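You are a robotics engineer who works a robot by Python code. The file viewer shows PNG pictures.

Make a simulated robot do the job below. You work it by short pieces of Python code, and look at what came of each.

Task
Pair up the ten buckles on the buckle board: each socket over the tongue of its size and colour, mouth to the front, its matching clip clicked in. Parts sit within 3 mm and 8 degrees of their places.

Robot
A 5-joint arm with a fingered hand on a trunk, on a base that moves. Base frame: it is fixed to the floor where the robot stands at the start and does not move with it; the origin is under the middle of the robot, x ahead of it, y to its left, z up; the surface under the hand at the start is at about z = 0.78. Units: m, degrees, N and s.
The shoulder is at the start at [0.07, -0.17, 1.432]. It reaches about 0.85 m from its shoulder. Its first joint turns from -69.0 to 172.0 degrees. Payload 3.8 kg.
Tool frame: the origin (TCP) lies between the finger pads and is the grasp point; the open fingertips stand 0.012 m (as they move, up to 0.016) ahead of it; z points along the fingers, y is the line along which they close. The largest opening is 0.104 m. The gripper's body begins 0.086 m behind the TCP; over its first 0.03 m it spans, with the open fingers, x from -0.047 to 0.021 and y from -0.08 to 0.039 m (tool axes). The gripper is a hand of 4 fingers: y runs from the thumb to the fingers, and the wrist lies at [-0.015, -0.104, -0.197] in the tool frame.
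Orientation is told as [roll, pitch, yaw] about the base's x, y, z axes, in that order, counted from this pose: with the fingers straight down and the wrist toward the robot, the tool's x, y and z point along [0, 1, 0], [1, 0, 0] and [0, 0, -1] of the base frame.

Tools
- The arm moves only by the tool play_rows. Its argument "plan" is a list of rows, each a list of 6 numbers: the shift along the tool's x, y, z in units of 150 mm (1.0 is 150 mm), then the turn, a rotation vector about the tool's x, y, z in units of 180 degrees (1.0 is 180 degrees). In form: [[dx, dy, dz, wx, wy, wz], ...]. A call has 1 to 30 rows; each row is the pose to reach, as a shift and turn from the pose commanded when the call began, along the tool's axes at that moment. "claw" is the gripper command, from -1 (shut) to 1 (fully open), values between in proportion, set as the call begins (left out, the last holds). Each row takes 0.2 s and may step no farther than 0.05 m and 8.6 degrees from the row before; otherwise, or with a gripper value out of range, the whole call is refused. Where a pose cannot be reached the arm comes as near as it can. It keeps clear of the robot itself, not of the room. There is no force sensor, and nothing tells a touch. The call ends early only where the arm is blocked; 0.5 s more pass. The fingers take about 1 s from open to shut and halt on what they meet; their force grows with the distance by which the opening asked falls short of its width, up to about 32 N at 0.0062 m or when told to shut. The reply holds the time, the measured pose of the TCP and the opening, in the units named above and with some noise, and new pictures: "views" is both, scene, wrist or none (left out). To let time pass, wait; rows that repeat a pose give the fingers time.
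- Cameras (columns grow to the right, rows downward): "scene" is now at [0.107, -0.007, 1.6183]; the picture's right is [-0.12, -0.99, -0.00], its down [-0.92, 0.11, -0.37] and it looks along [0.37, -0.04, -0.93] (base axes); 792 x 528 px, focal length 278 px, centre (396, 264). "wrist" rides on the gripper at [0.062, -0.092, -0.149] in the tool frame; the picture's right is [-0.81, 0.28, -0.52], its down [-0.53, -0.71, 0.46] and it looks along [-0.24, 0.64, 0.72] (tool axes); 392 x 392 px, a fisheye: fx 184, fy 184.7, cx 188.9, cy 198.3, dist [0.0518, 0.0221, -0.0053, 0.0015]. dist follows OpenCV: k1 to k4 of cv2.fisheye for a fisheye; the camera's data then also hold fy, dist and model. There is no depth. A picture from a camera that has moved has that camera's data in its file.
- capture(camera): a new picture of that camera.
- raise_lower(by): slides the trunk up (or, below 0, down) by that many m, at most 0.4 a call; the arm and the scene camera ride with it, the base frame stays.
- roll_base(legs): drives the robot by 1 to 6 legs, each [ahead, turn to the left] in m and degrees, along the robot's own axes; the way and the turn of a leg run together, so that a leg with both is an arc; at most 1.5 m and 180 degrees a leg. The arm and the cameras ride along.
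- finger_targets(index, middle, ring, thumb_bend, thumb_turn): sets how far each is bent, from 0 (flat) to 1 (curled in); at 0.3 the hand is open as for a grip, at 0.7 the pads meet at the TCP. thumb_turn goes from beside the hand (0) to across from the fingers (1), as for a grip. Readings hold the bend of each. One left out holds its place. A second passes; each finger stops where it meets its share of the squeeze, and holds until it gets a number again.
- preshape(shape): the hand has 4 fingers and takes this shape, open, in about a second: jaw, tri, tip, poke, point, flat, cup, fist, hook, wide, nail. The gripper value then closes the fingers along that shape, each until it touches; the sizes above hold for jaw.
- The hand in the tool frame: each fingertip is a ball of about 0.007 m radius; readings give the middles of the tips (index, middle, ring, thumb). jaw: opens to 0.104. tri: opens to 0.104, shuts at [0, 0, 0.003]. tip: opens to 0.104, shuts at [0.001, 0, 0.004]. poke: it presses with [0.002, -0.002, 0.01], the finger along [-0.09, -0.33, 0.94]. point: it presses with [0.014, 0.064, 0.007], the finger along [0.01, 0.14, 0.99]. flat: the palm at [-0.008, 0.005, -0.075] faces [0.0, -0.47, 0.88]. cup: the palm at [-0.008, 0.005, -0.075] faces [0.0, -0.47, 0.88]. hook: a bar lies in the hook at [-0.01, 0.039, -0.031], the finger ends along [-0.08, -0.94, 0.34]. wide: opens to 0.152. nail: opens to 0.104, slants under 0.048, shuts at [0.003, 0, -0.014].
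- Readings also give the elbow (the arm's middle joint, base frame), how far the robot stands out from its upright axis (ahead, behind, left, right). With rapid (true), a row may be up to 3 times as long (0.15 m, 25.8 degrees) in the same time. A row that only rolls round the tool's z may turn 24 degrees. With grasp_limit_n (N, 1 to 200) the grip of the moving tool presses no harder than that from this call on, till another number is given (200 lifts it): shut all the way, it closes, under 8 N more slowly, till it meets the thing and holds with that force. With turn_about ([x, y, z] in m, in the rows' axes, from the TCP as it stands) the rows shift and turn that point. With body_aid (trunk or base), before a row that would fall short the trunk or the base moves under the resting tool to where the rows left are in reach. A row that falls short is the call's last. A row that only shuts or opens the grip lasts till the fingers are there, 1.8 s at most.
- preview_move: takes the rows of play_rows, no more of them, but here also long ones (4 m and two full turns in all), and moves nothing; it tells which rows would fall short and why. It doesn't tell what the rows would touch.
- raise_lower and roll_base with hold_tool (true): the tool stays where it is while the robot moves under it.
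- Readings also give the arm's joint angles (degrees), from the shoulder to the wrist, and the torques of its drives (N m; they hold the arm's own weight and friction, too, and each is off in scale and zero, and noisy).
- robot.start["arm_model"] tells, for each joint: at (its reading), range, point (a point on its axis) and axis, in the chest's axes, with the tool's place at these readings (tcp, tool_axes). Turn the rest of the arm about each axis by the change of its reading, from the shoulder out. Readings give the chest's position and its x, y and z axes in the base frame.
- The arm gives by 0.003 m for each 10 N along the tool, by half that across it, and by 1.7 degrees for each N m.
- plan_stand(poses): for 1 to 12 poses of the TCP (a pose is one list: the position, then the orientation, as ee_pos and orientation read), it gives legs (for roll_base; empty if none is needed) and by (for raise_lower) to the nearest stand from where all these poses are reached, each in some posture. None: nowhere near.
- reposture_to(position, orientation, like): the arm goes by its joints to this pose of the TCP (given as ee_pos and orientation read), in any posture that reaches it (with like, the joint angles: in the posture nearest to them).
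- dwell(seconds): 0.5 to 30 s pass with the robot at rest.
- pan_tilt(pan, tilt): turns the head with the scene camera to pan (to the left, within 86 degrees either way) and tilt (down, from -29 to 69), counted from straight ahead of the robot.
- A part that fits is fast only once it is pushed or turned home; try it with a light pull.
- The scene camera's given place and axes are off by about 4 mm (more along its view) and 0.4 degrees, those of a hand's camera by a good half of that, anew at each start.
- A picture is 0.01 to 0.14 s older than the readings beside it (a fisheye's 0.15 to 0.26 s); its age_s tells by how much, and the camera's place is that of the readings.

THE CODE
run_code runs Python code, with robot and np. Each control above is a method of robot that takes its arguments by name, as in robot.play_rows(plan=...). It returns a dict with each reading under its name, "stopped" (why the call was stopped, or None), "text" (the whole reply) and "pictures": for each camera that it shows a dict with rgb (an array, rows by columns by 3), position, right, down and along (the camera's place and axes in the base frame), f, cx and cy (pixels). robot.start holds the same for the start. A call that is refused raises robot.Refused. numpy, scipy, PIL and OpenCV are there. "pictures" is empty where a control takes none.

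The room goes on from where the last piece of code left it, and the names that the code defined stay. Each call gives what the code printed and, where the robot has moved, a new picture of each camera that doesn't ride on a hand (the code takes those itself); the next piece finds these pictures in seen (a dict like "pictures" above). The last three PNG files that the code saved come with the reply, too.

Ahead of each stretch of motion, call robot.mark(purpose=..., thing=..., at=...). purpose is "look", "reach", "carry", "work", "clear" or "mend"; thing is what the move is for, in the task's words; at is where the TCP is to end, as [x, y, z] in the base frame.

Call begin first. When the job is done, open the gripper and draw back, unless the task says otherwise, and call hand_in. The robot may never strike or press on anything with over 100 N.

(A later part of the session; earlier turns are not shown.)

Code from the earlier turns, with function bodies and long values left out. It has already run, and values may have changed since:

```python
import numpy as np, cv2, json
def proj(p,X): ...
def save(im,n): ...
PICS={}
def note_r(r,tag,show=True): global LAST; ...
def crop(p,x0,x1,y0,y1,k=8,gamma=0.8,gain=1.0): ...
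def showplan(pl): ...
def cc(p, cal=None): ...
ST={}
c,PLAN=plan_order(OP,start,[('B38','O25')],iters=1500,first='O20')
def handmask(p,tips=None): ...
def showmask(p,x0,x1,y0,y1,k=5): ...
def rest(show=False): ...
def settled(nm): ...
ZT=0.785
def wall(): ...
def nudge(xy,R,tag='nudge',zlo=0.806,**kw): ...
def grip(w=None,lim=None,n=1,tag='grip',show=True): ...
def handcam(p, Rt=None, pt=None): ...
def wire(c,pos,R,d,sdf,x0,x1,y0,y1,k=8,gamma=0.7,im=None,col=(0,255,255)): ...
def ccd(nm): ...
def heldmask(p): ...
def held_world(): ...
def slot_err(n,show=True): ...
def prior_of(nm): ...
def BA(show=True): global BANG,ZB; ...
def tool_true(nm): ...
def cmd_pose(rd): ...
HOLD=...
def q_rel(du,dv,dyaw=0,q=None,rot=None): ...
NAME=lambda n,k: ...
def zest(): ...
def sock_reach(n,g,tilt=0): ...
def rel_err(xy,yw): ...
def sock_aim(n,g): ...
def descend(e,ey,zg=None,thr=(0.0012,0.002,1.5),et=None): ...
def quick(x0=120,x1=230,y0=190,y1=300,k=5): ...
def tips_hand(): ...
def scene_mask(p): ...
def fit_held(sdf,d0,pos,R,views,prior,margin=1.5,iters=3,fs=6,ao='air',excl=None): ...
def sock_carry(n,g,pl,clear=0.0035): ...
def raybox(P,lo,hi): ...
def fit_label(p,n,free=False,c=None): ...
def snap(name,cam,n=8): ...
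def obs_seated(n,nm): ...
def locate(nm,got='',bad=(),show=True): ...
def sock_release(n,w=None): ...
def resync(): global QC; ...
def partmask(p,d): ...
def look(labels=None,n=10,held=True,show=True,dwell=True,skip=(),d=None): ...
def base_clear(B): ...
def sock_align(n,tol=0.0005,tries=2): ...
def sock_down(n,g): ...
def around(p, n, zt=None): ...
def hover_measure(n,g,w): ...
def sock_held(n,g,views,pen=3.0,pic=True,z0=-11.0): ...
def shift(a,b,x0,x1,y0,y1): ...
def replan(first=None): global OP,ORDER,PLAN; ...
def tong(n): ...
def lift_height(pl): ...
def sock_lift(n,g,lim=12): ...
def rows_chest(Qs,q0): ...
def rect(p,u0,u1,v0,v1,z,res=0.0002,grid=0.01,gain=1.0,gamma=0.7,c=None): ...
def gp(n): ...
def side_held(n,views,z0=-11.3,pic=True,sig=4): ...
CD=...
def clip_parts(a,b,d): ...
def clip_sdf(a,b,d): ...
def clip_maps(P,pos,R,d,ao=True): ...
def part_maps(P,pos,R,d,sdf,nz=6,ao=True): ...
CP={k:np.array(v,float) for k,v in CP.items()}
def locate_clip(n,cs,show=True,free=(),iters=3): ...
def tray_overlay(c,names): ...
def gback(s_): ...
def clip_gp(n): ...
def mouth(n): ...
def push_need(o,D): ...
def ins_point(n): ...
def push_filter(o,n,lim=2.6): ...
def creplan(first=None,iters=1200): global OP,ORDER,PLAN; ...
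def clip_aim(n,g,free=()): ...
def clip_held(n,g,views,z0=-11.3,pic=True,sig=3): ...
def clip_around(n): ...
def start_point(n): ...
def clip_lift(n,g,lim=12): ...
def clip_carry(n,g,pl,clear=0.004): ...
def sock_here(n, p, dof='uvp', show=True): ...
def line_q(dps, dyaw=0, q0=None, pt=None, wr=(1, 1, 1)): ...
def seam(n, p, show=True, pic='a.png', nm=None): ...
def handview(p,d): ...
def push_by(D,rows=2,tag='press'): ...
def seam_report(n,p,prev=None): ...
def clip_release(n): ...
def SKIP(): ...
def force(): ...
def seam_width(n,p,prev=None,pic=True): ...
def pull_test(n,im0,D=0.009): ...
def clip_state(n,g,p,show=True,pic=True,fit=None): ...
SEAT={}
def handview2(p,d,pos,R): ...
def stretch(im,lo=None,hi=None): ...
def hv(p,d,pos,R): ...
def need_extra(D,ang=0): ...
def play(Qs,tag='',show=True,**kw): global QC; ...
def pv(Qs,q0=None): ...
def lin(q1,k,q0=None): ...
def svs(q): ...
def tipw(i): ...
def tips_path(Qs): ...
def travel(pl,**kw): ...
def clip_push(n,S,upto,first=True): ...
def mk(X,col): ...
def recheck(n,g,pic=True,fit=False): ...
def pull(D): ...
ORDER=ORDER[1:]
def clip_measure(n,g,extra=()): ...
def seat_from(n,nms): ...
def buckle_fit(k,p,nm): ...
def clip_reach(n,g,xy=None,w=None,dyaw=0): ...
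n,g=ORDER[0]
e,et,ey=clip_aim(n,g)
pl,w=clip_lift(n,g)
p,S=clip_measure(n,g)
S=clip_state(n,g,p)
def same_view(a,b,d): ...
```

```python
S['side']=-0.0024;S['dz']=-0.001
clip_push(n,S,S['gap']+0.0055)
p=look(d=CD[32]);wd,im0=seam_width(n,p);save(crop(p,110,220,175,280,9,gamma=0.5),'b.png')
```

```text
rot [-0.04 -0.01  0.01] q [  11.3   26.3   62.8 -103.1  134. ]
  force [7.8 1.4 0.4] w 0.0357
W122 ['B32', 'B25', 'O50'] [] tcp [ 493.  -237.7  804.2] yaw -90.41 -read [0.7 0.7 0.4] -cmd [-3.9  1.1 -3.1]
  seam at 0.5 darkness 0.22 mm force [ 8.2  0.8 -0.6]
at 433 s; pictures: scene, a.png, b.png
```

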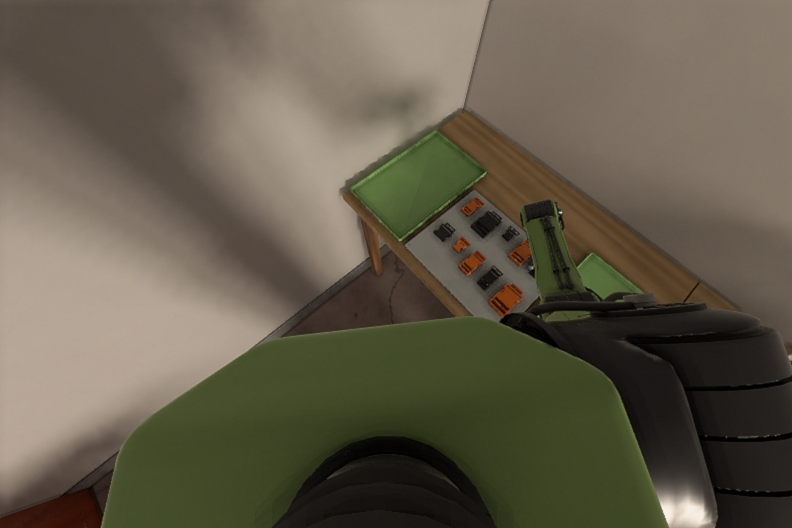

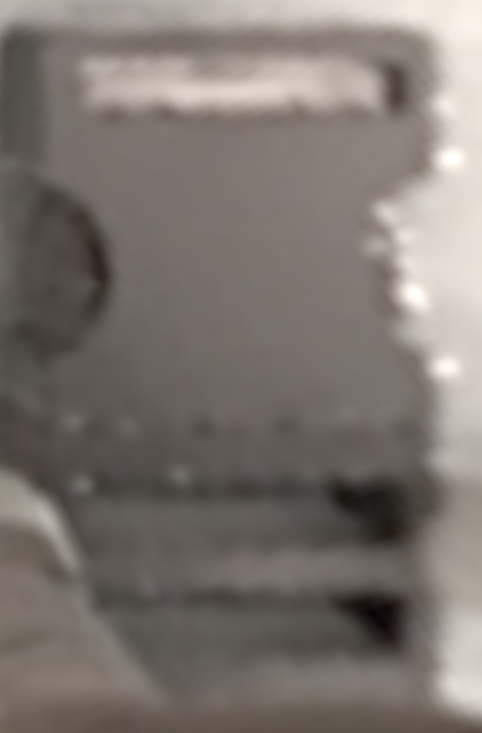

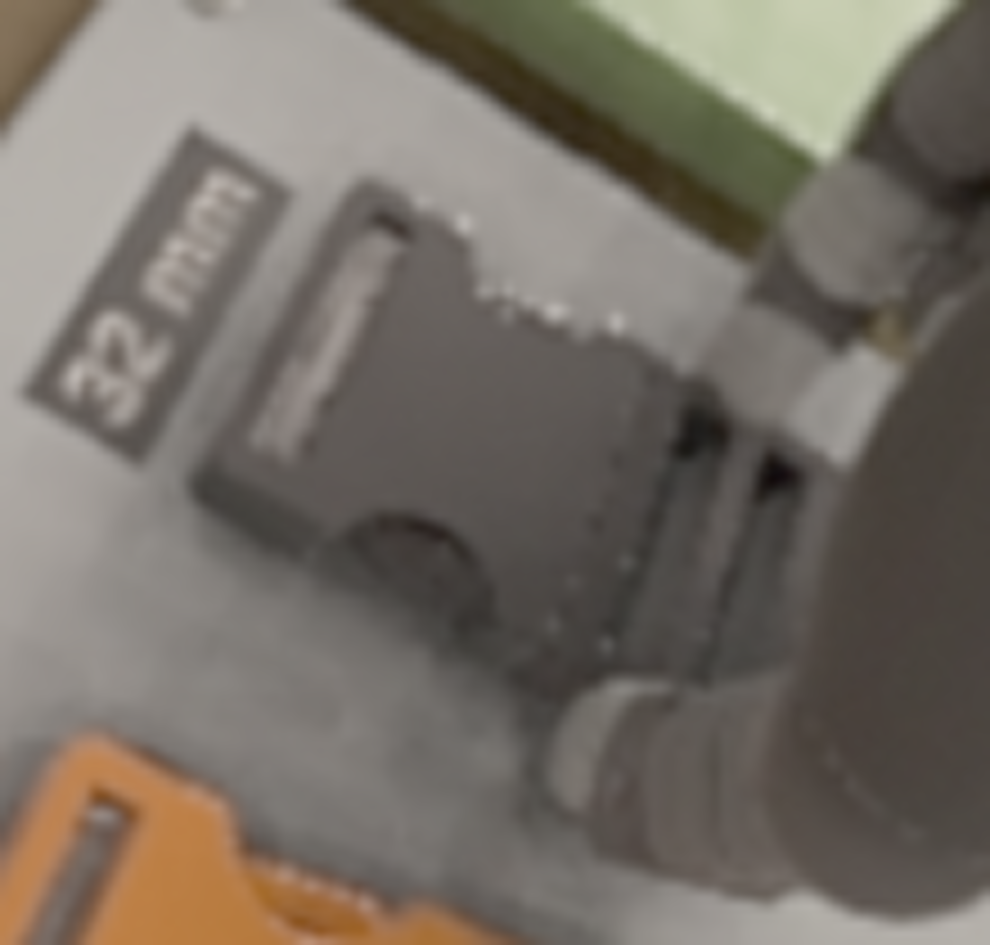

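```python
wd,im1=pull_test(n,im0,D=0.0105)
```

```text
W123 ['B32', 'B25', 'O50'] [] tcp [ 488.2 -237.6  804.8] yaw -90.14 -read [ 0.1  0.7 -0.4] -cmd [ 0.5  1.  -1.3]
  seam at 1.2 darkness 0.24 mm force [-3.5 -0.9  1.3]
at 434 s; pictures: scene, a.png
```

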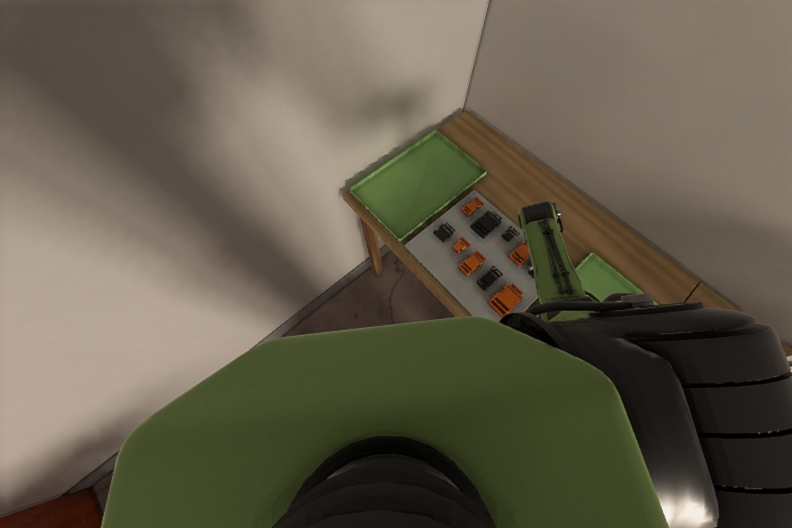

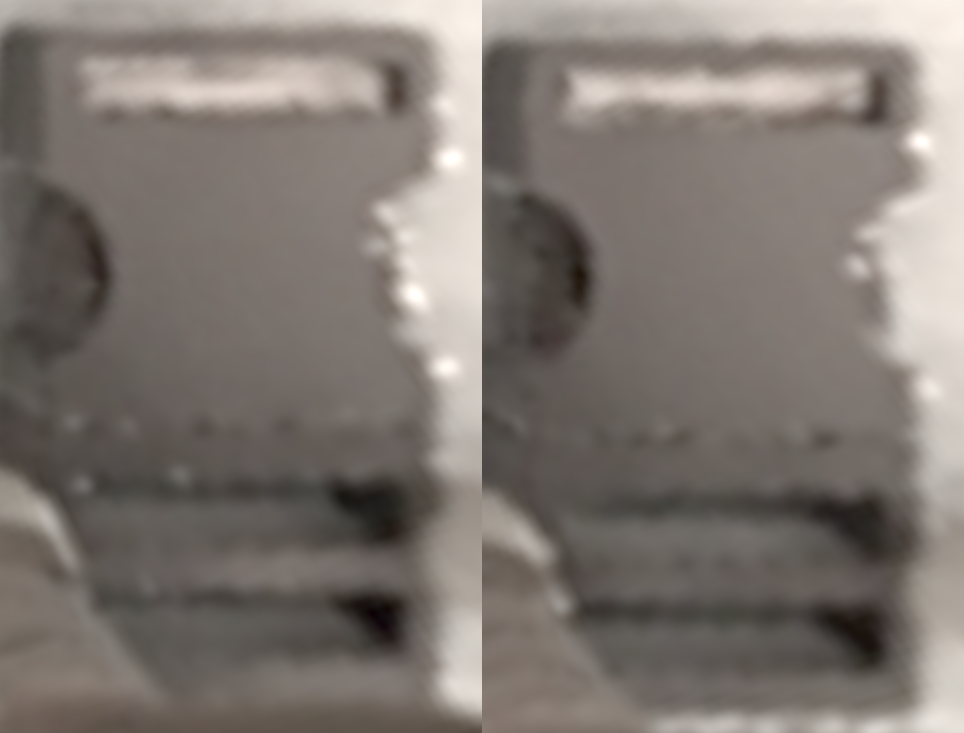

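```python
clip_release(n);ORDER=ORDER[1:];n,g=ORDER[0];print(n,g)
yw=CP[n][2]+g;ty=np.array([np.cos(np.radians(yw)),np.sin(np.radians(yw))])
pl=clip_reach(n,g,xy=clip_gp(n)+0.002*ty,w=(CD[38]['W']+9)/1e3);e,et,ey=clip_aim(n,g);print('thumb',tipw(3),(np.array(LAST['fingertips'])[[0,3]]*1e3).round(1).tolist())
c=cc(PICS[ST['nm']]);save(np.concatenate([rect(None,0.33,0.41,-0.39,-0.29,z,c=c,res=0.00016,gamma=0.7) for z in (ZT,0.803)],1),'c.png')
```

```text
open 0.0477
B38 90
legs [[-0.03, -2.5]] base first; base [-0.092 -0.287 53.283] q [ -18.   26.   94. -103.  136.] zc 1.389 lift 0.044 rows 5 low 0.825 wall 0.307 dz [ 0.62  1.49 -0.91  0.23  0.3 ]
  landed off [1.  0.9 0.1]
  tcp [ 361.6 -361.4  851.7] base [-0.091 -0.287 53.35 ]
B38 shoulder [ 347.7 -357.2 -171.7] rms 6.6 {}
  to go: table [-0.7  5.6] tool [ 0.2 -5.6] yaw -0.8
thumb [ 0.35738237 -0.3258162   0.84911801] [[0.6, 35.5, 3.9], [-0.2, -35.3, 3.1]]
at 440 s; pictures: scene, b.png, a.png, c.png
```

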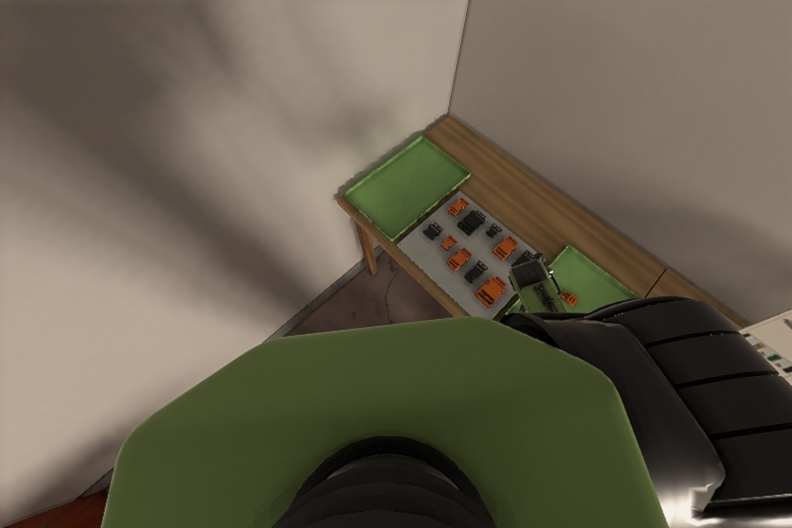

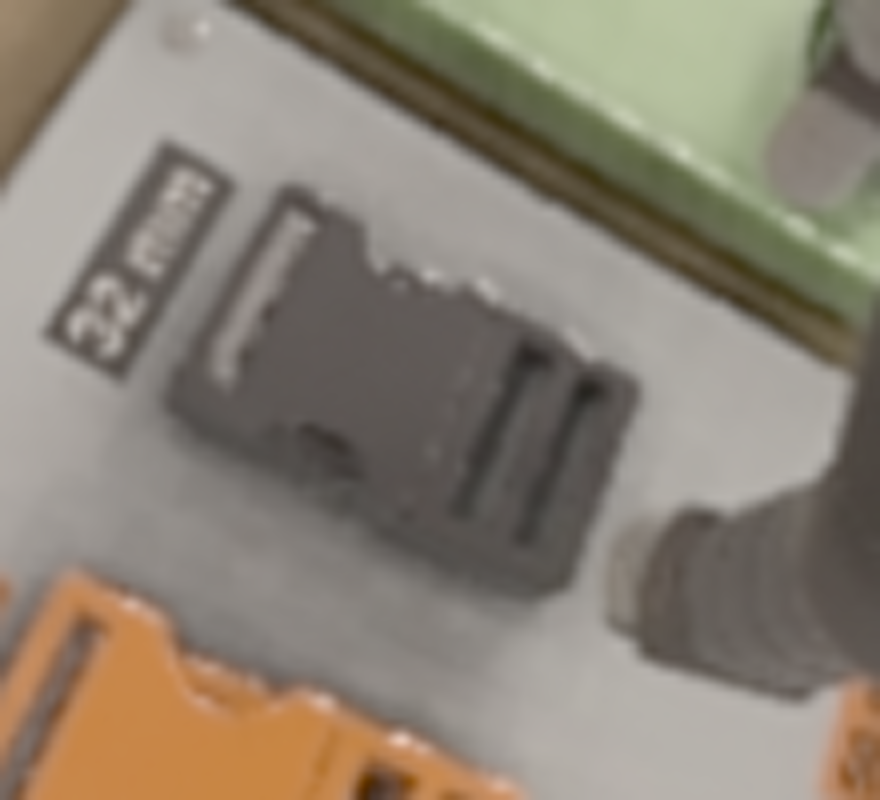

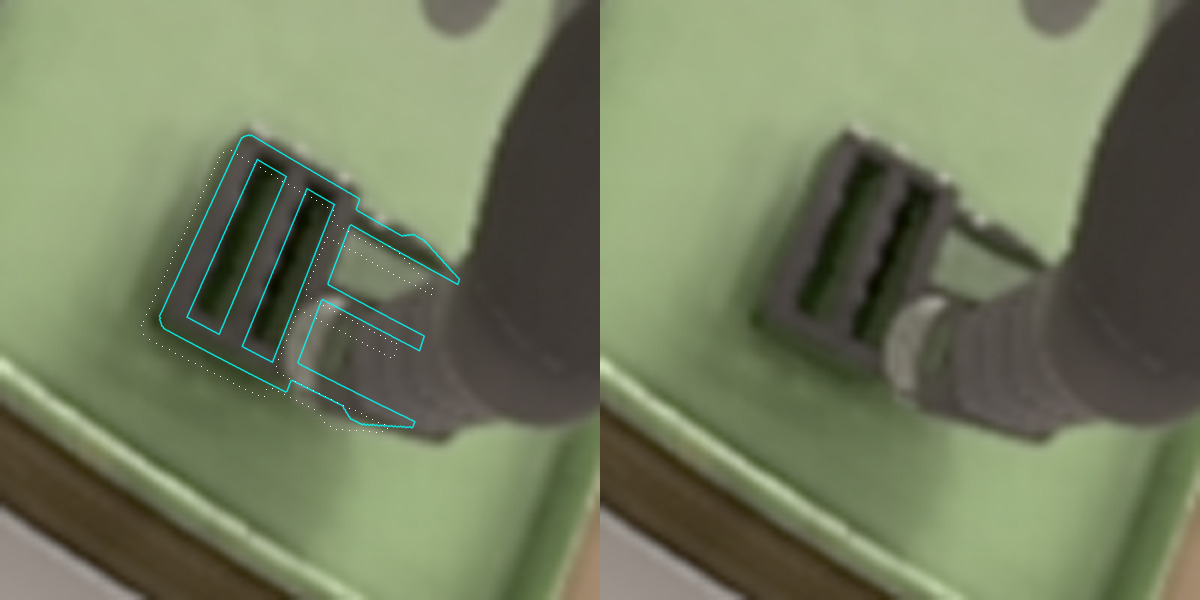

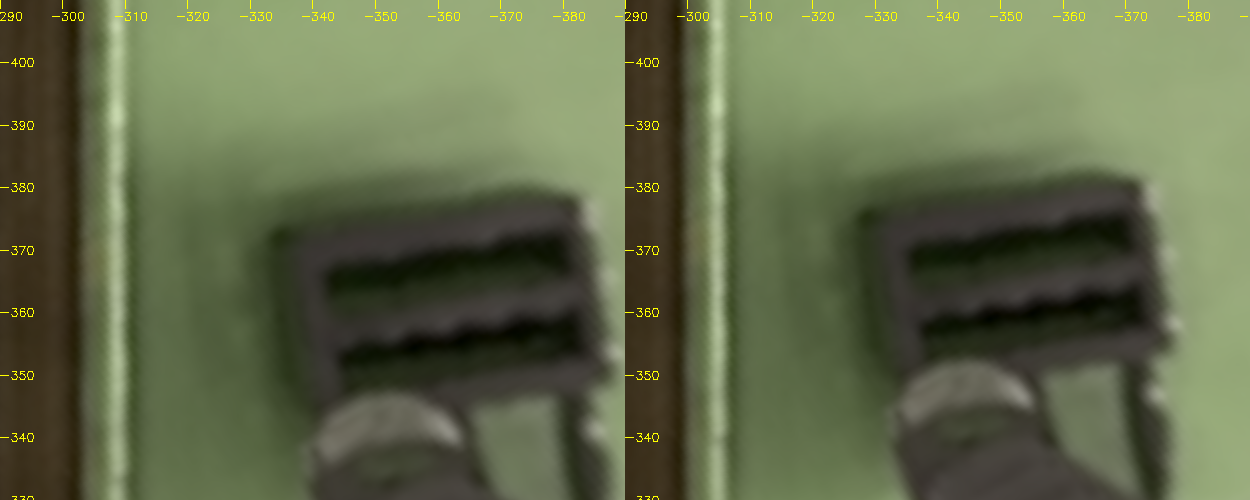

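```python
e2=e+ST['R'][:2,1]*0.0024
descend(e2,ey,et=ST['R'][:2,:2].T@e2,thr=(0.0015,0.001,1.5));print(tipw(3),(np.array(LAST['fingertips'])[[0,3]]*1e3).round(1).tolist());assert clip_around(n)<0.0045
pl,w=clip_lift(n,g);clip_held(n,g,[w],z0=-11.8,sig=1.0)
```

```text
trunk -0.0560 t 442.1 w 0.0543 dq [-0.3  0.1  0.6 -0.2  0.1] tq [1.69, 6.46, 3.2, -0.42, 0.1] 
  tcp [ 361.4 -358.4  797.1] yaw -81.37 tilt [0.08 0.01] | base [ -91.5 -287.1   53.3] zc 1389.1 | err [-1.2 -0.8  0.5] [-0.04 -0.04  0.06]
  zest 0.7967
[ 0.35592684 -0.32357883  0.79394591] [[0.6, 35.5, 3.9], [-0.2, -35.3, 3.1]]
  between fingers [-0.2 -2.3] rms 4.9
legs [[0.135, 40.0]] base first; base [-0.053 -0.16  93.35 ] q [-51.  43.  96.  -9.  46.] zc 1.401 lift 0.047 rows 19 low 0.826 wall 0.195 dz [ 0.87 -0.04  0.32  0.41  0.22]
w 0.0405
held [ -0.1 -14.4 -11.8] roll,pitch,yaw [-0.2 -0.6  0.3] rms 6.6 prior [-0.1 -0.3 -0.1 -0.6  0.1] tips [[27.0, -0.5, -3.2], [-27.6, -0.2, -3.4]]
at 445 s; pictures: scene, a.png
```

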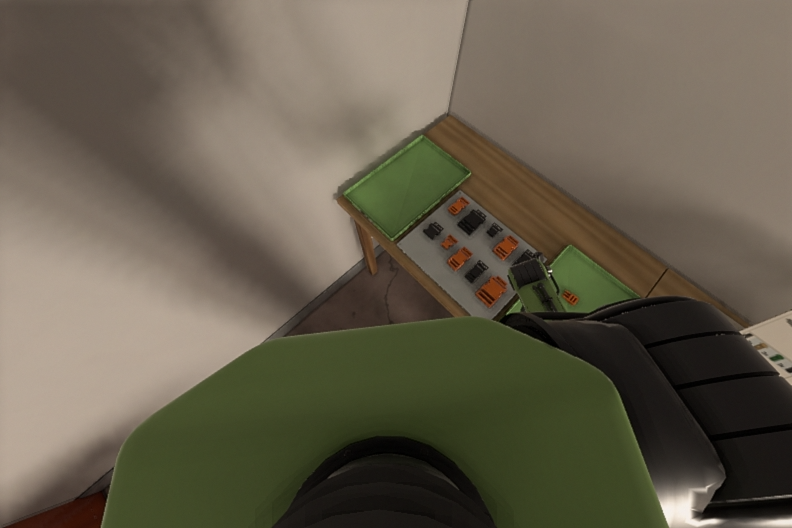

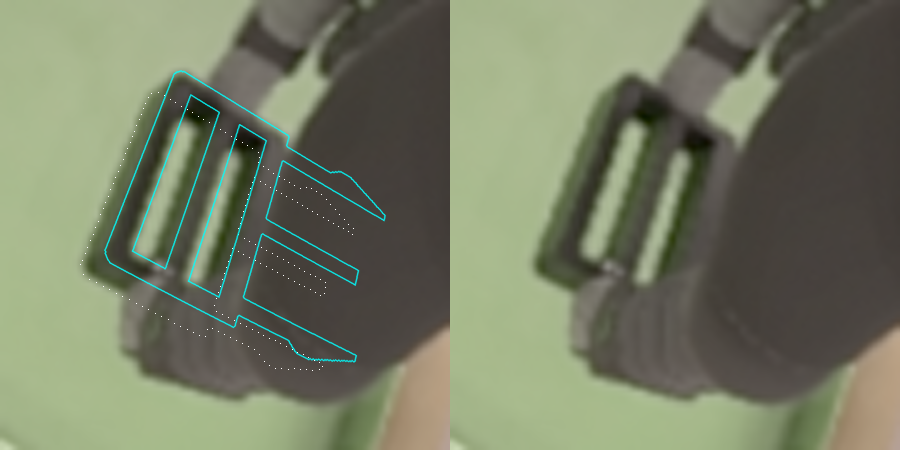

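```python
seat_from('B38',['W90','W92']);SEAT['B38']=seat_from('B38',['W93'])
clip_carry(n,g,pl,clear=0.0015)
p=look(d=CD[38]);p['mask']=heldmask(p);S=clip_state(n,g,p);print(zest(),(np.array(LAST['fingertips'])[[0,3]]*1e3).round(1).tolist())
save(np.concatenate([hv(q,CD[38],HOLD['pos'],HOLD['R']) for q in (w,p)],0),'b.png');save(crop(p,100,300,150,350,5,gamma=0.6),'c.png')
```

```text
W90 B38 [ 0.3 -0.6] dir 0.5 rms 5.0
W92 B38 [ 0.6 -0.3] dir 0.5 rms 4.2
W93 B38 [ 0.6 -0.3] dir 0.3 rms 4.1
  landed off [-0.4  0.5  0.1]
aim [307.1  42.8] tcp [309.4  42.3 806.3] q [-50.6  40.2  98.3 -11.4  42.9] w 0.0405
W127 ['O20'] [] tcp [307.9  42.9 805.3] yaw 90.05 -read [-0.1 -0.2 -0.1] -cmd [ 0.8  0.4 -0.9]
  shoulder gap 33.3 (prongs 28.6) side tip -0.3 shoulder -0.3 dz -0.6 dyaw -0.0
0.8062816557513061 [[-0.5, 27.0, 3.2], [0.3, -27.9, 3.0]]
at 454 s; pictures: scene, a.png, b.png, c.png
```

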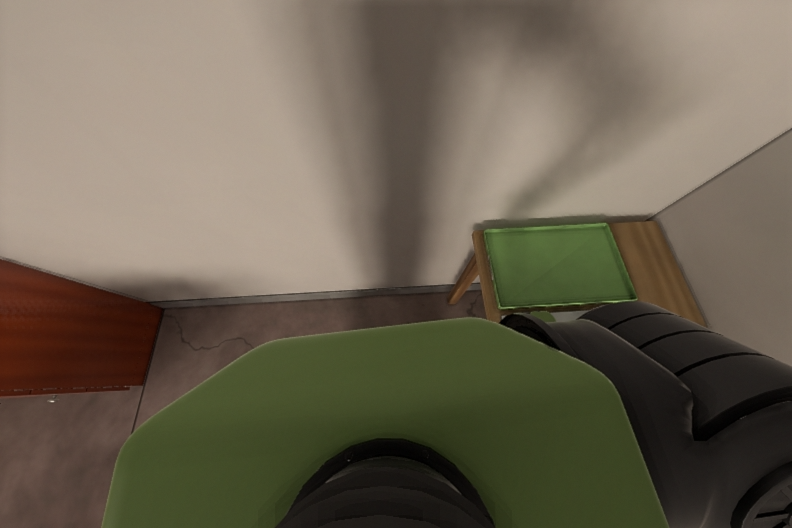

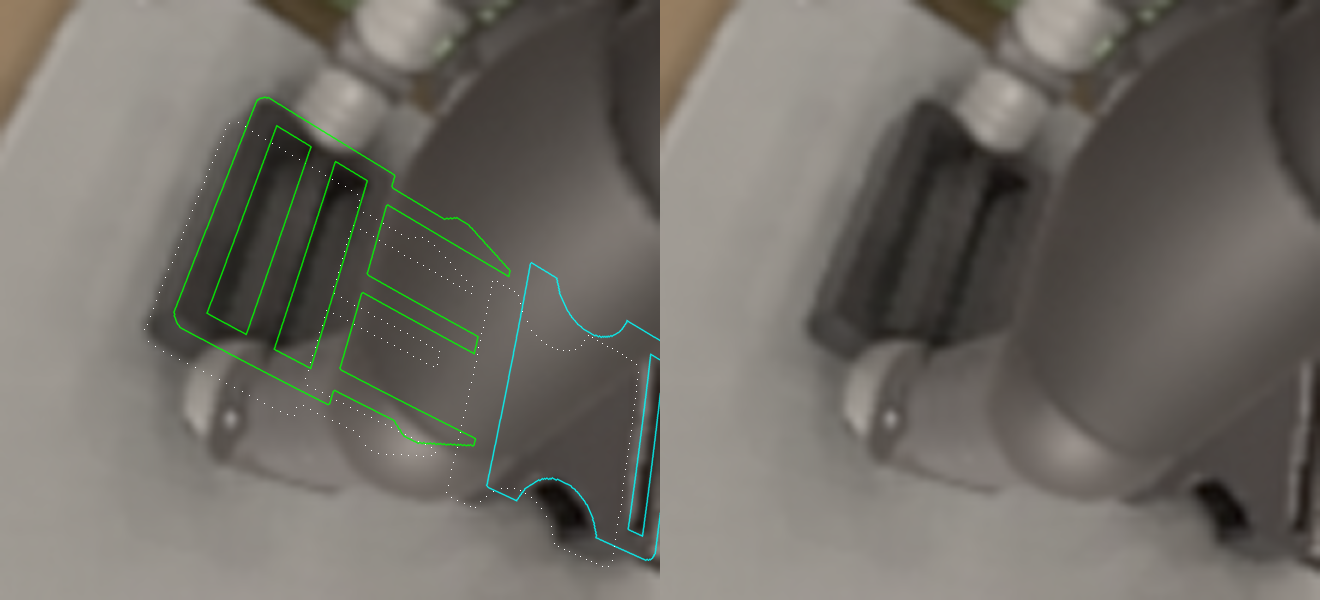

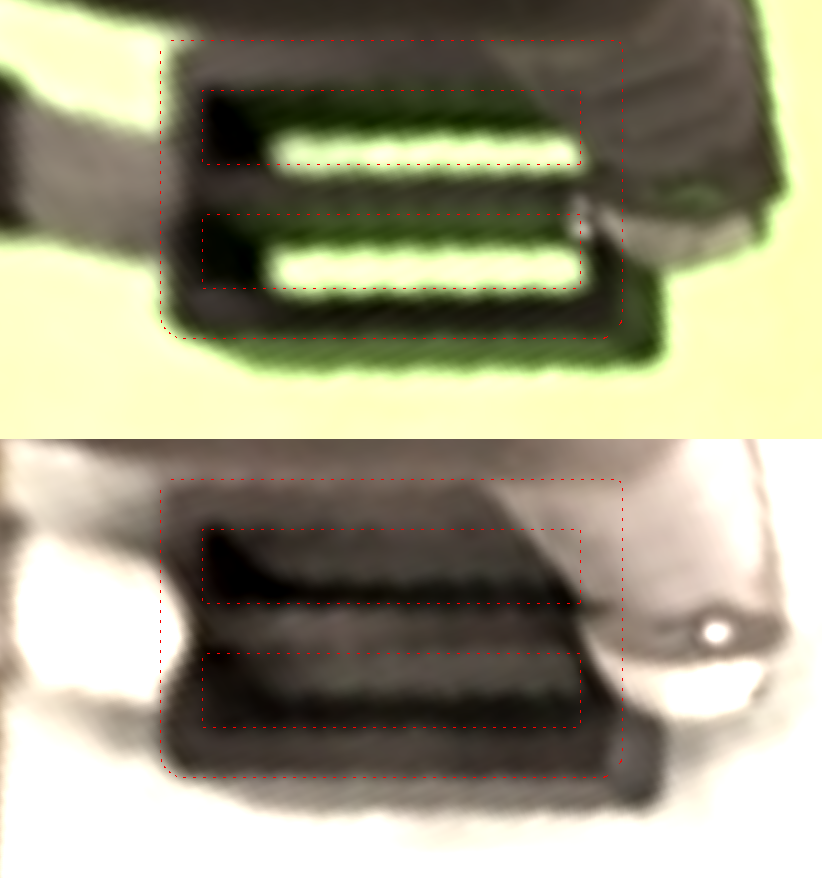

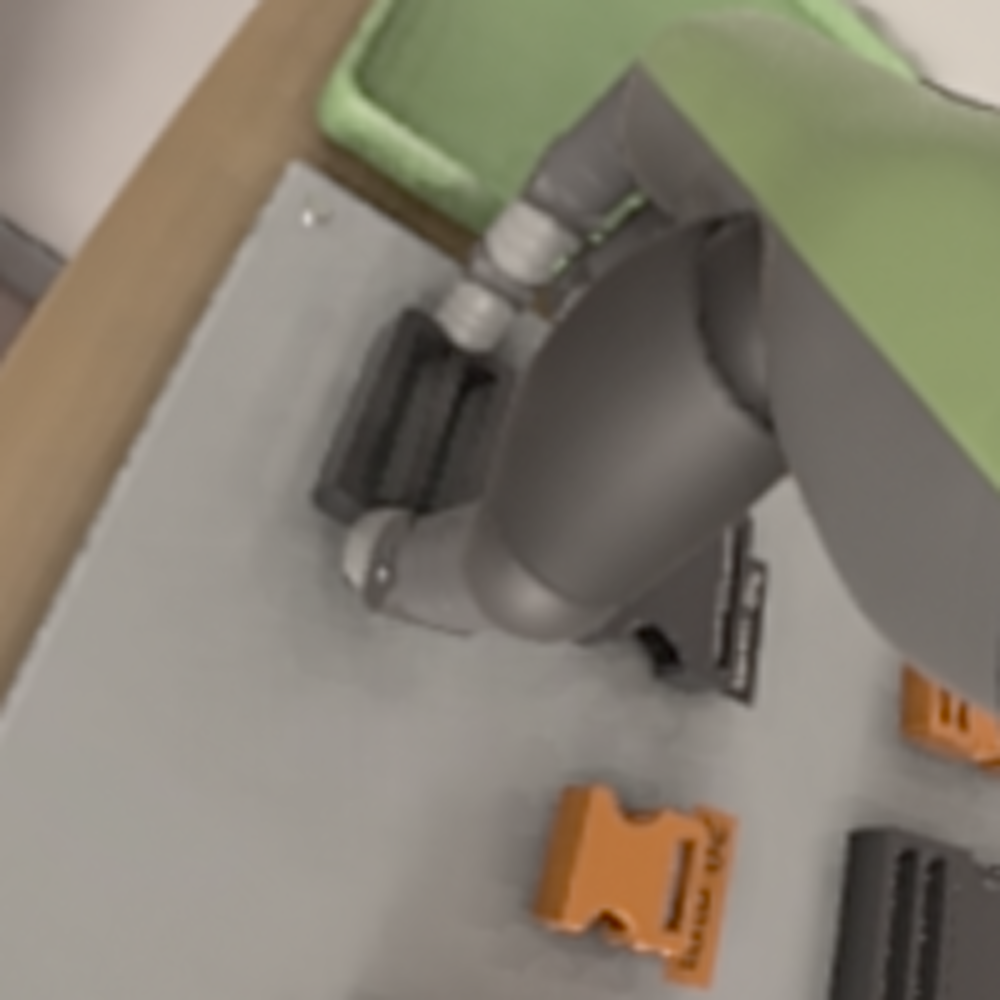

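```python
S['dz']=-0.0009
clip_push(n,S,S['gap']+0.0058)
pa=look(d=CD[38]);pa['mask']=heldmask(pa);S=clip_state(n,g,pa);print(force())
save(np.concatenate([hv(q,CD[38],HOLD['pos'],HOLD['R']) for q in (p,pa)],0),'b.png')
```

```text
rot [ 0.11 -0.07 -0.05] q [-50.8  44.8  92.7  -5.7  47.4]
  force [10.1 -0.5  5.1] w 0.0406
W128 ['O20'] [] tcp [342.3  42.7 806.1] yaw 90.14 -read [-0.6  0.8 -0.3] -cmd [-3.1  0.1  0.3]
  shoulder gap -1.0 (prongs 28.6) side tip 0.0 shoulder 0.1 dz -1.3 dyaw -0.1
[ 9.5 -0.4  3.8]
at 457 s; pictures: scene, a.png, b.png
```

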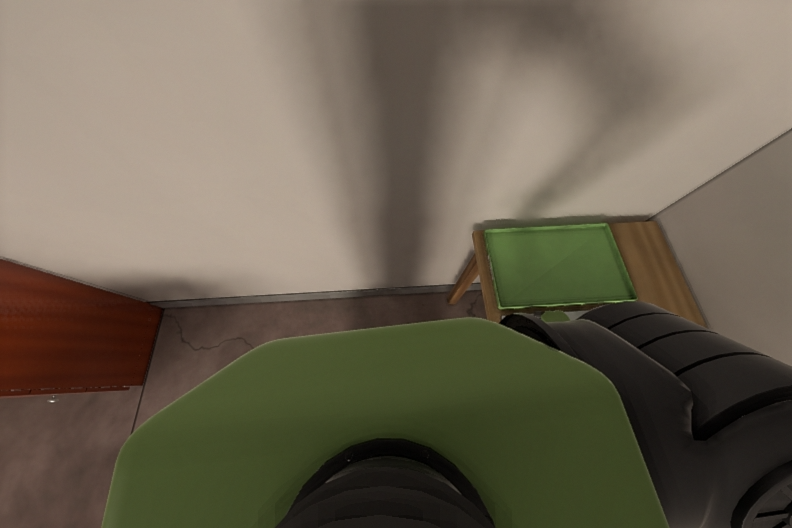

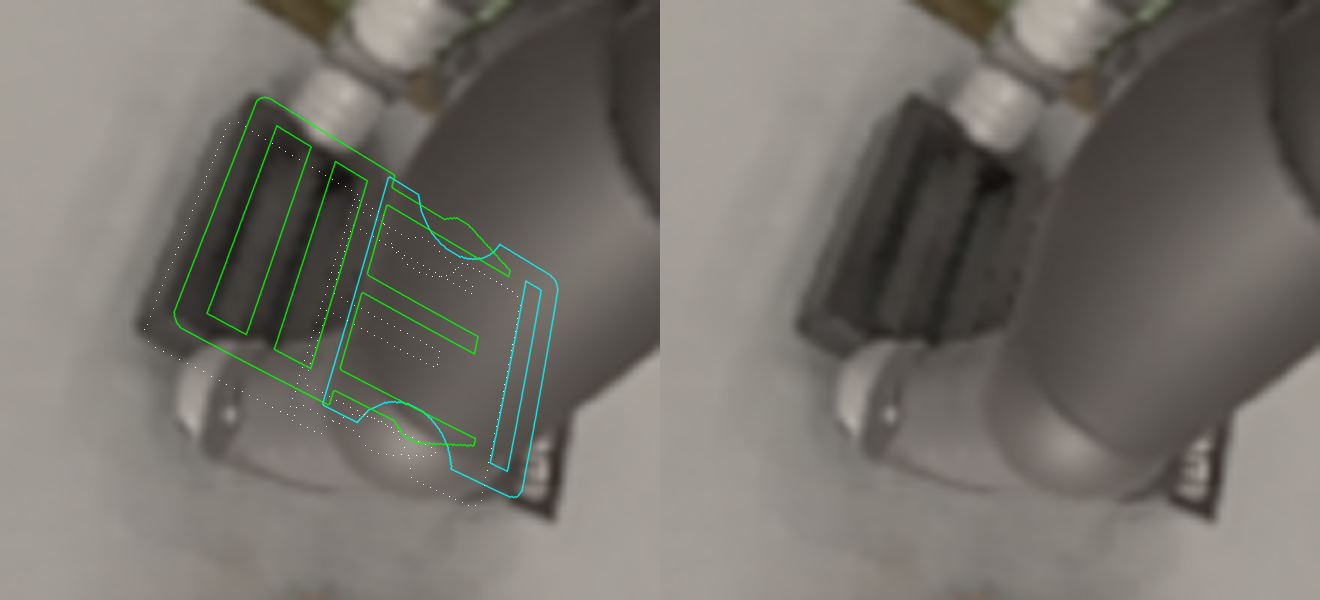

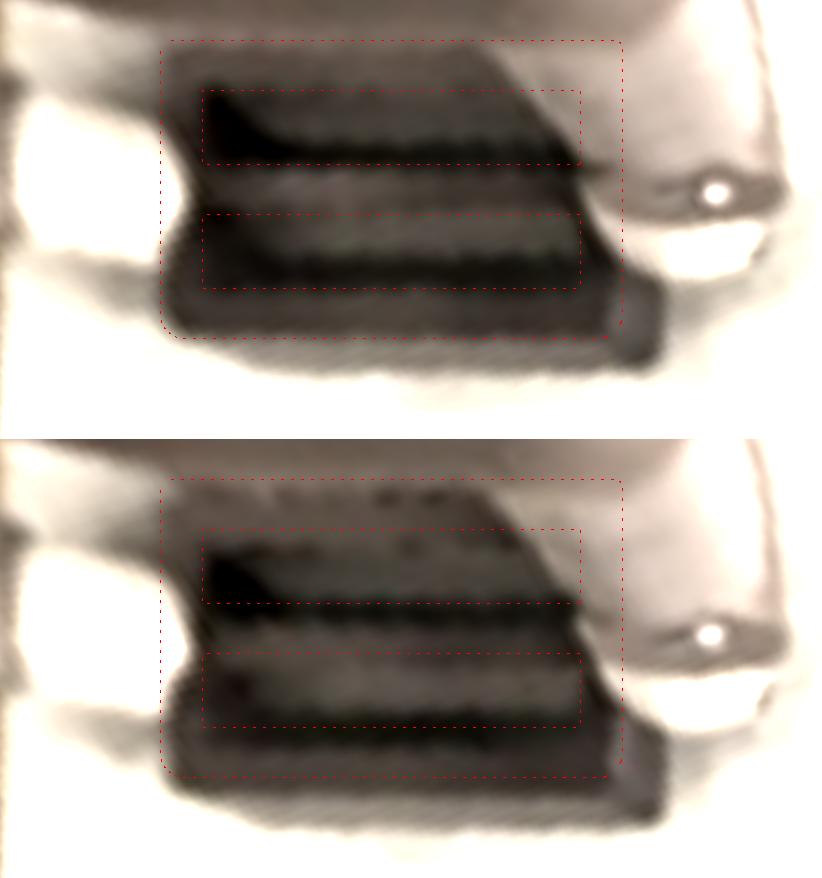

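```python
pull(0.0112)
p=look(d=CD[38]);p['mask']=heldmask(p);S=clip_state(n,g,p);print(force())
save(np.concatenate([hv(q,CD[38],HOLD['pos'],HOLD['R']) for q in (pa,p)],0),'b.png')
```

```text
W129 ['O20'] [] tcp [337.6  42.2 804.8] yaw 90.01 -read [ 0.7 -0.2  0.5] -cmd [ 2.2 -0.  -0.4]
  shoulder gap 3.6 (prongs 28.6) side tip 0.7 shoulder 0.6 dz -0.1 dyaw 0.0
[-1.1 -1.4  3.8]
at 458 s; pictures: scene, a.png, b.png
```

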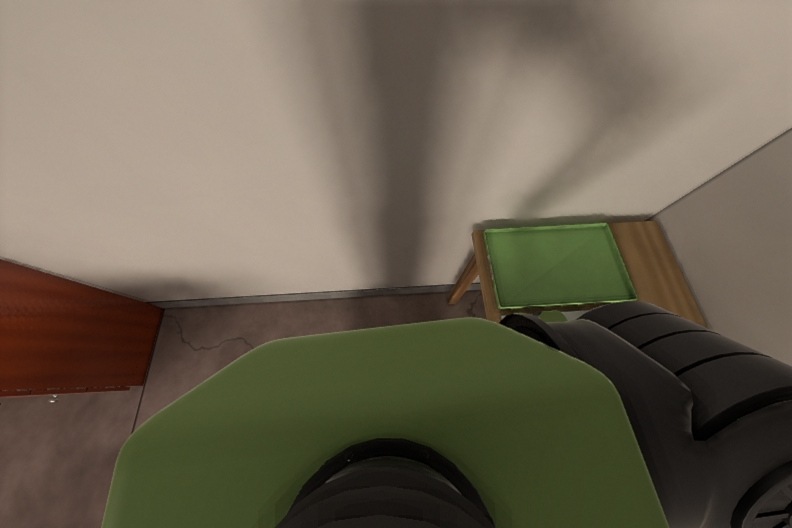

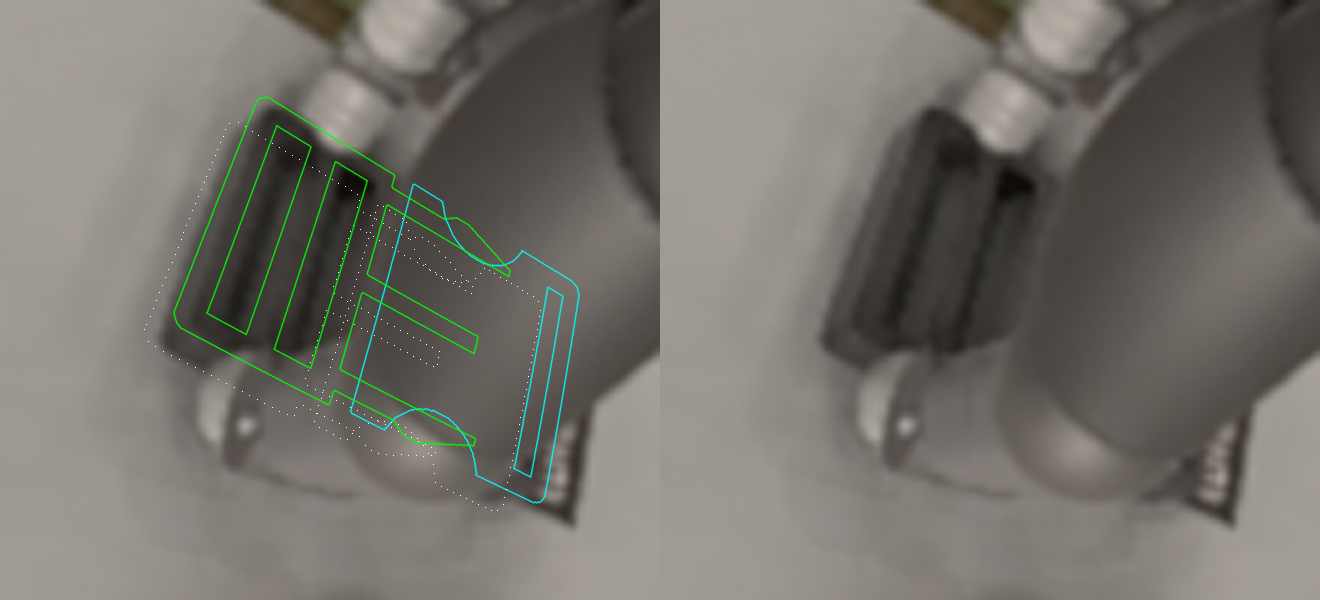

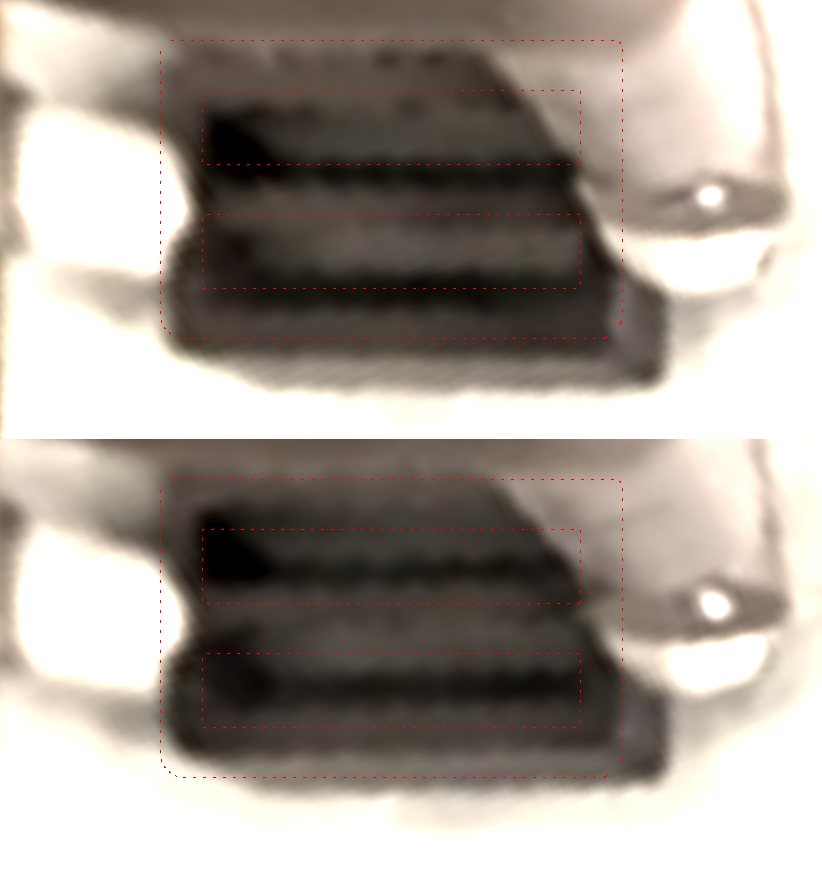

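```python
clip_release(n);creplan();showplan(PLAN);n,g=ORDER[0]
pl=clip_reach(n,g);e,et,ey=clip_aim(n,g);print('thumb',tipw(3),'index',tipw(0))
```

```text
open 0.053
28.8 [('B20', 270), ('O20', 270)]
B20 g 270 pick [ 0.04 -0.   28.  ] [-44.  49.  78.  -4.  63.] zc 1.41 | place [-0.04 -0.07 53.  ] [   2.   25.   71. -101.  135.] zc 1.41
O20 g 270 pick [-0.04 -0.07 43.  ] [-45.  59.  66.  -4.  91.] zc 1.36 | place [-0.16 -0.25 73.  ] [ 24.  20.  36. -94. 149.] zc 1.43
legs [[0.15, -62.5]] base first; base [ 0.013 -0.034 30.978] q [-43.  48.  81.  -9.  65.] zc 1.403 lift 0.040 rows 4 low 0.825 wall 0.333 dz [ 1.17 -0.63  0.51  0.58  0.19]
  landed off [ 0.2 -0.4 -1.1]
  tcp [ 453.3 -358.1  863.3] base [ 0.014 -0.034 29.898]
B20 shoulder [ 447.8 -350.2   96.2] rms 9.5 {}
  to go: table [-4.8 -2.7] tool [-1.9 -5.2] yaw -2.1
thumb [ 0.42566658 -0.36286398  0.85879307] index [ 0.48060604 -0.3549888   0.85837222]
at 465 s; pictures: scene, b.png, a.png
```

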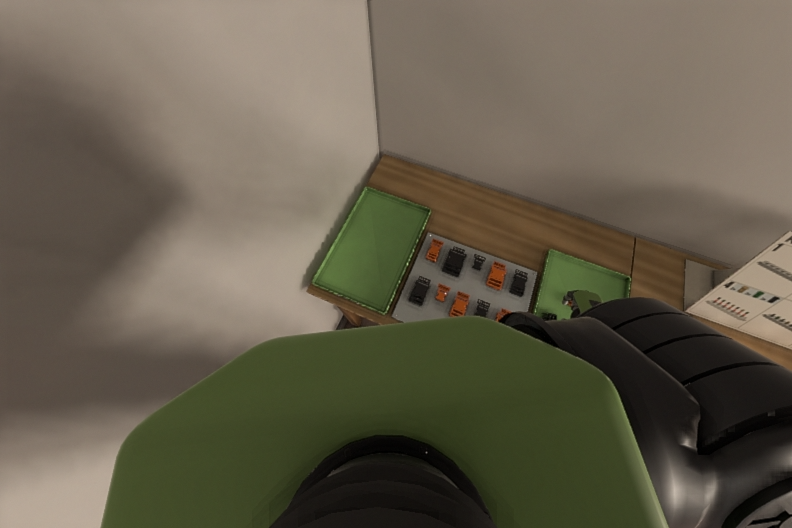

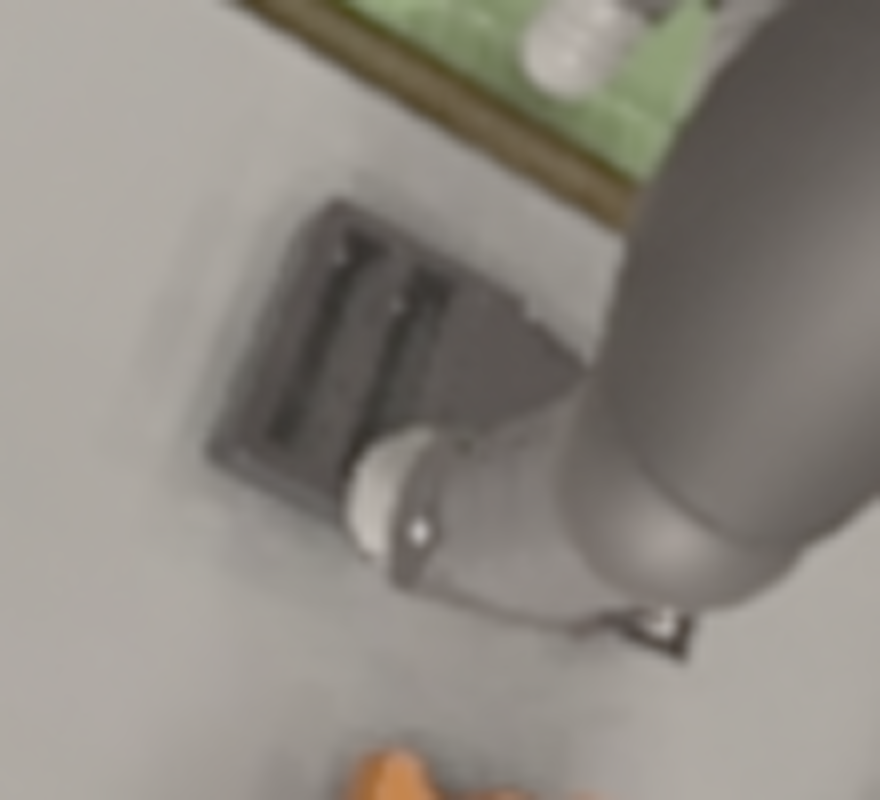

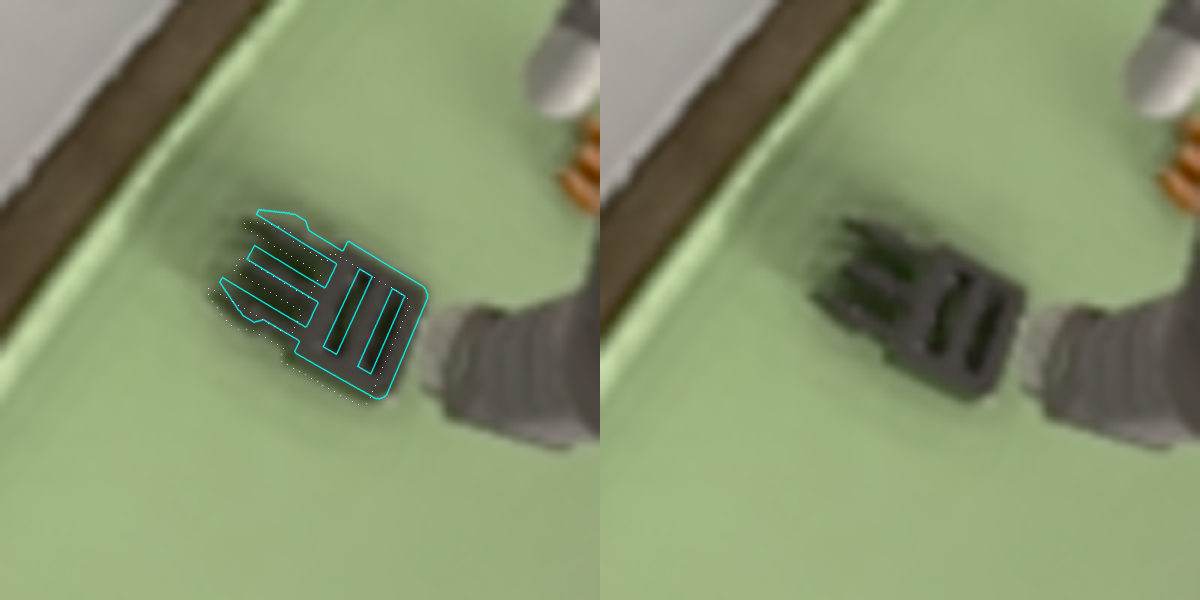

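```python
descend(e,ey,zg=0.7967,et=et,thr=(0.0015,0.002,1.5));assert clip_around(n)<0.004
pl,w=clip_lift(n,g);clip_held(n,g,[w],z0=-11.6,sig=1.5)
```

```text
trunk -0.0513 t 467.1 w 0.0414 dq [ 0.   0.4  0.8 -0.8  0.1] tq [-2.78, 9.34, 1.63, 0.12, 0.15] 
  tcp [ 449.  -359.8  797.5] yaw 6.45 tilt [-0.14  0.11] | base [ 13.8 -34.7  29.9] zc 1403.1 | err [2.9 4.6 3. ] [-0.12 -0.17  0.29]
  zest 0.7963
  between fingers [ 0.8 -1.4] rms 7.7
legs [[-0.09, 25.0]] base first; base [-0.052 -0.095 54.9  ] q [   5.   25.   66. -100.  136.] zc 1.411 lift 0.045 rows 18 low 0.826 wall 0.241 dz [ 1.19  0.89 -0.89  0.48  0.3 ]
w 0.026
held [  0.1  11.5 -11.8] roll,pitch,yaw [-2.1  2.5  1.9] rms 7.7 prior [ 0.4  0.6 -1.   1.7  0.5] tips [[19.1, 0.6, -3.6], [-19.5, -0.2, -1.4]]
at 470 s; pictures: scene, a.png
```

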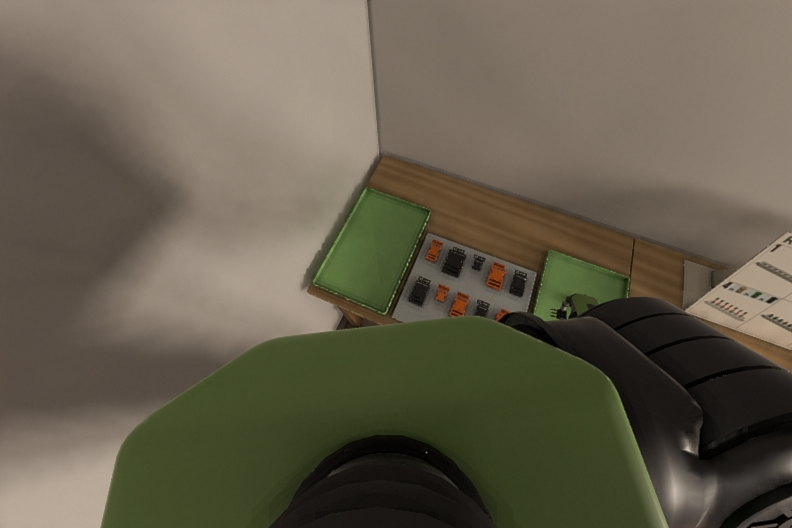

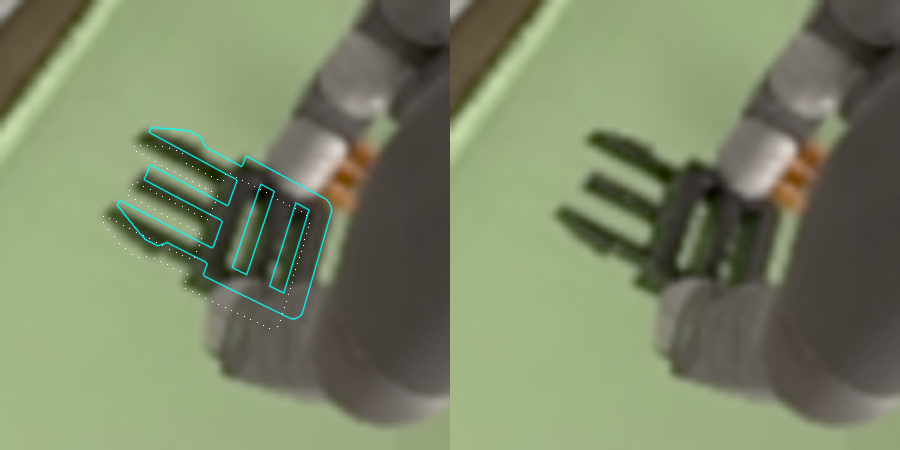

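```python
H0=dict(HOLD)
clip_carry(n,g,pl,clear=0.002)
p=look(d=CD[20]);p['mask']=heldmask(p);S=clip_state(n,g,p);print(zest(),(np.array(LAST['fingertips'])[[0,3]]*1e3).round(1).tolist())
same_view(w,p,CD[20])
```

```text
landed off [ 0.9  1.  -0.4]
aim [472.9 -97.4] tcp [472.3 -95.5 807.2] q [   3.6   23.7   68.7 -101.9  138.2] w 0.026
W133 ['B50', 'B20', 'B32', 'O20'] [] tcp [472.5 -96.4 807.6] yaw -91.21 -read [ 0.4 -0.6  0.8] -cmd [-0.3  0.7  2.3]
  socket: slot off tongue [-0.4  0.1] mouth [509.1 -97.3 792.9] dir -0.1 rms 4.8
  shoulder gap 25.1 (prongs 20.1) side tip -0.7 shoulder -0.5 dz -2.9 dyaw -0.7
0.8064485224041994 [[0.6, 19.1, 3.6], [-0.2, -19.5, 1.4]]
at 478 s; pictures: scene, a.png, b.png
```

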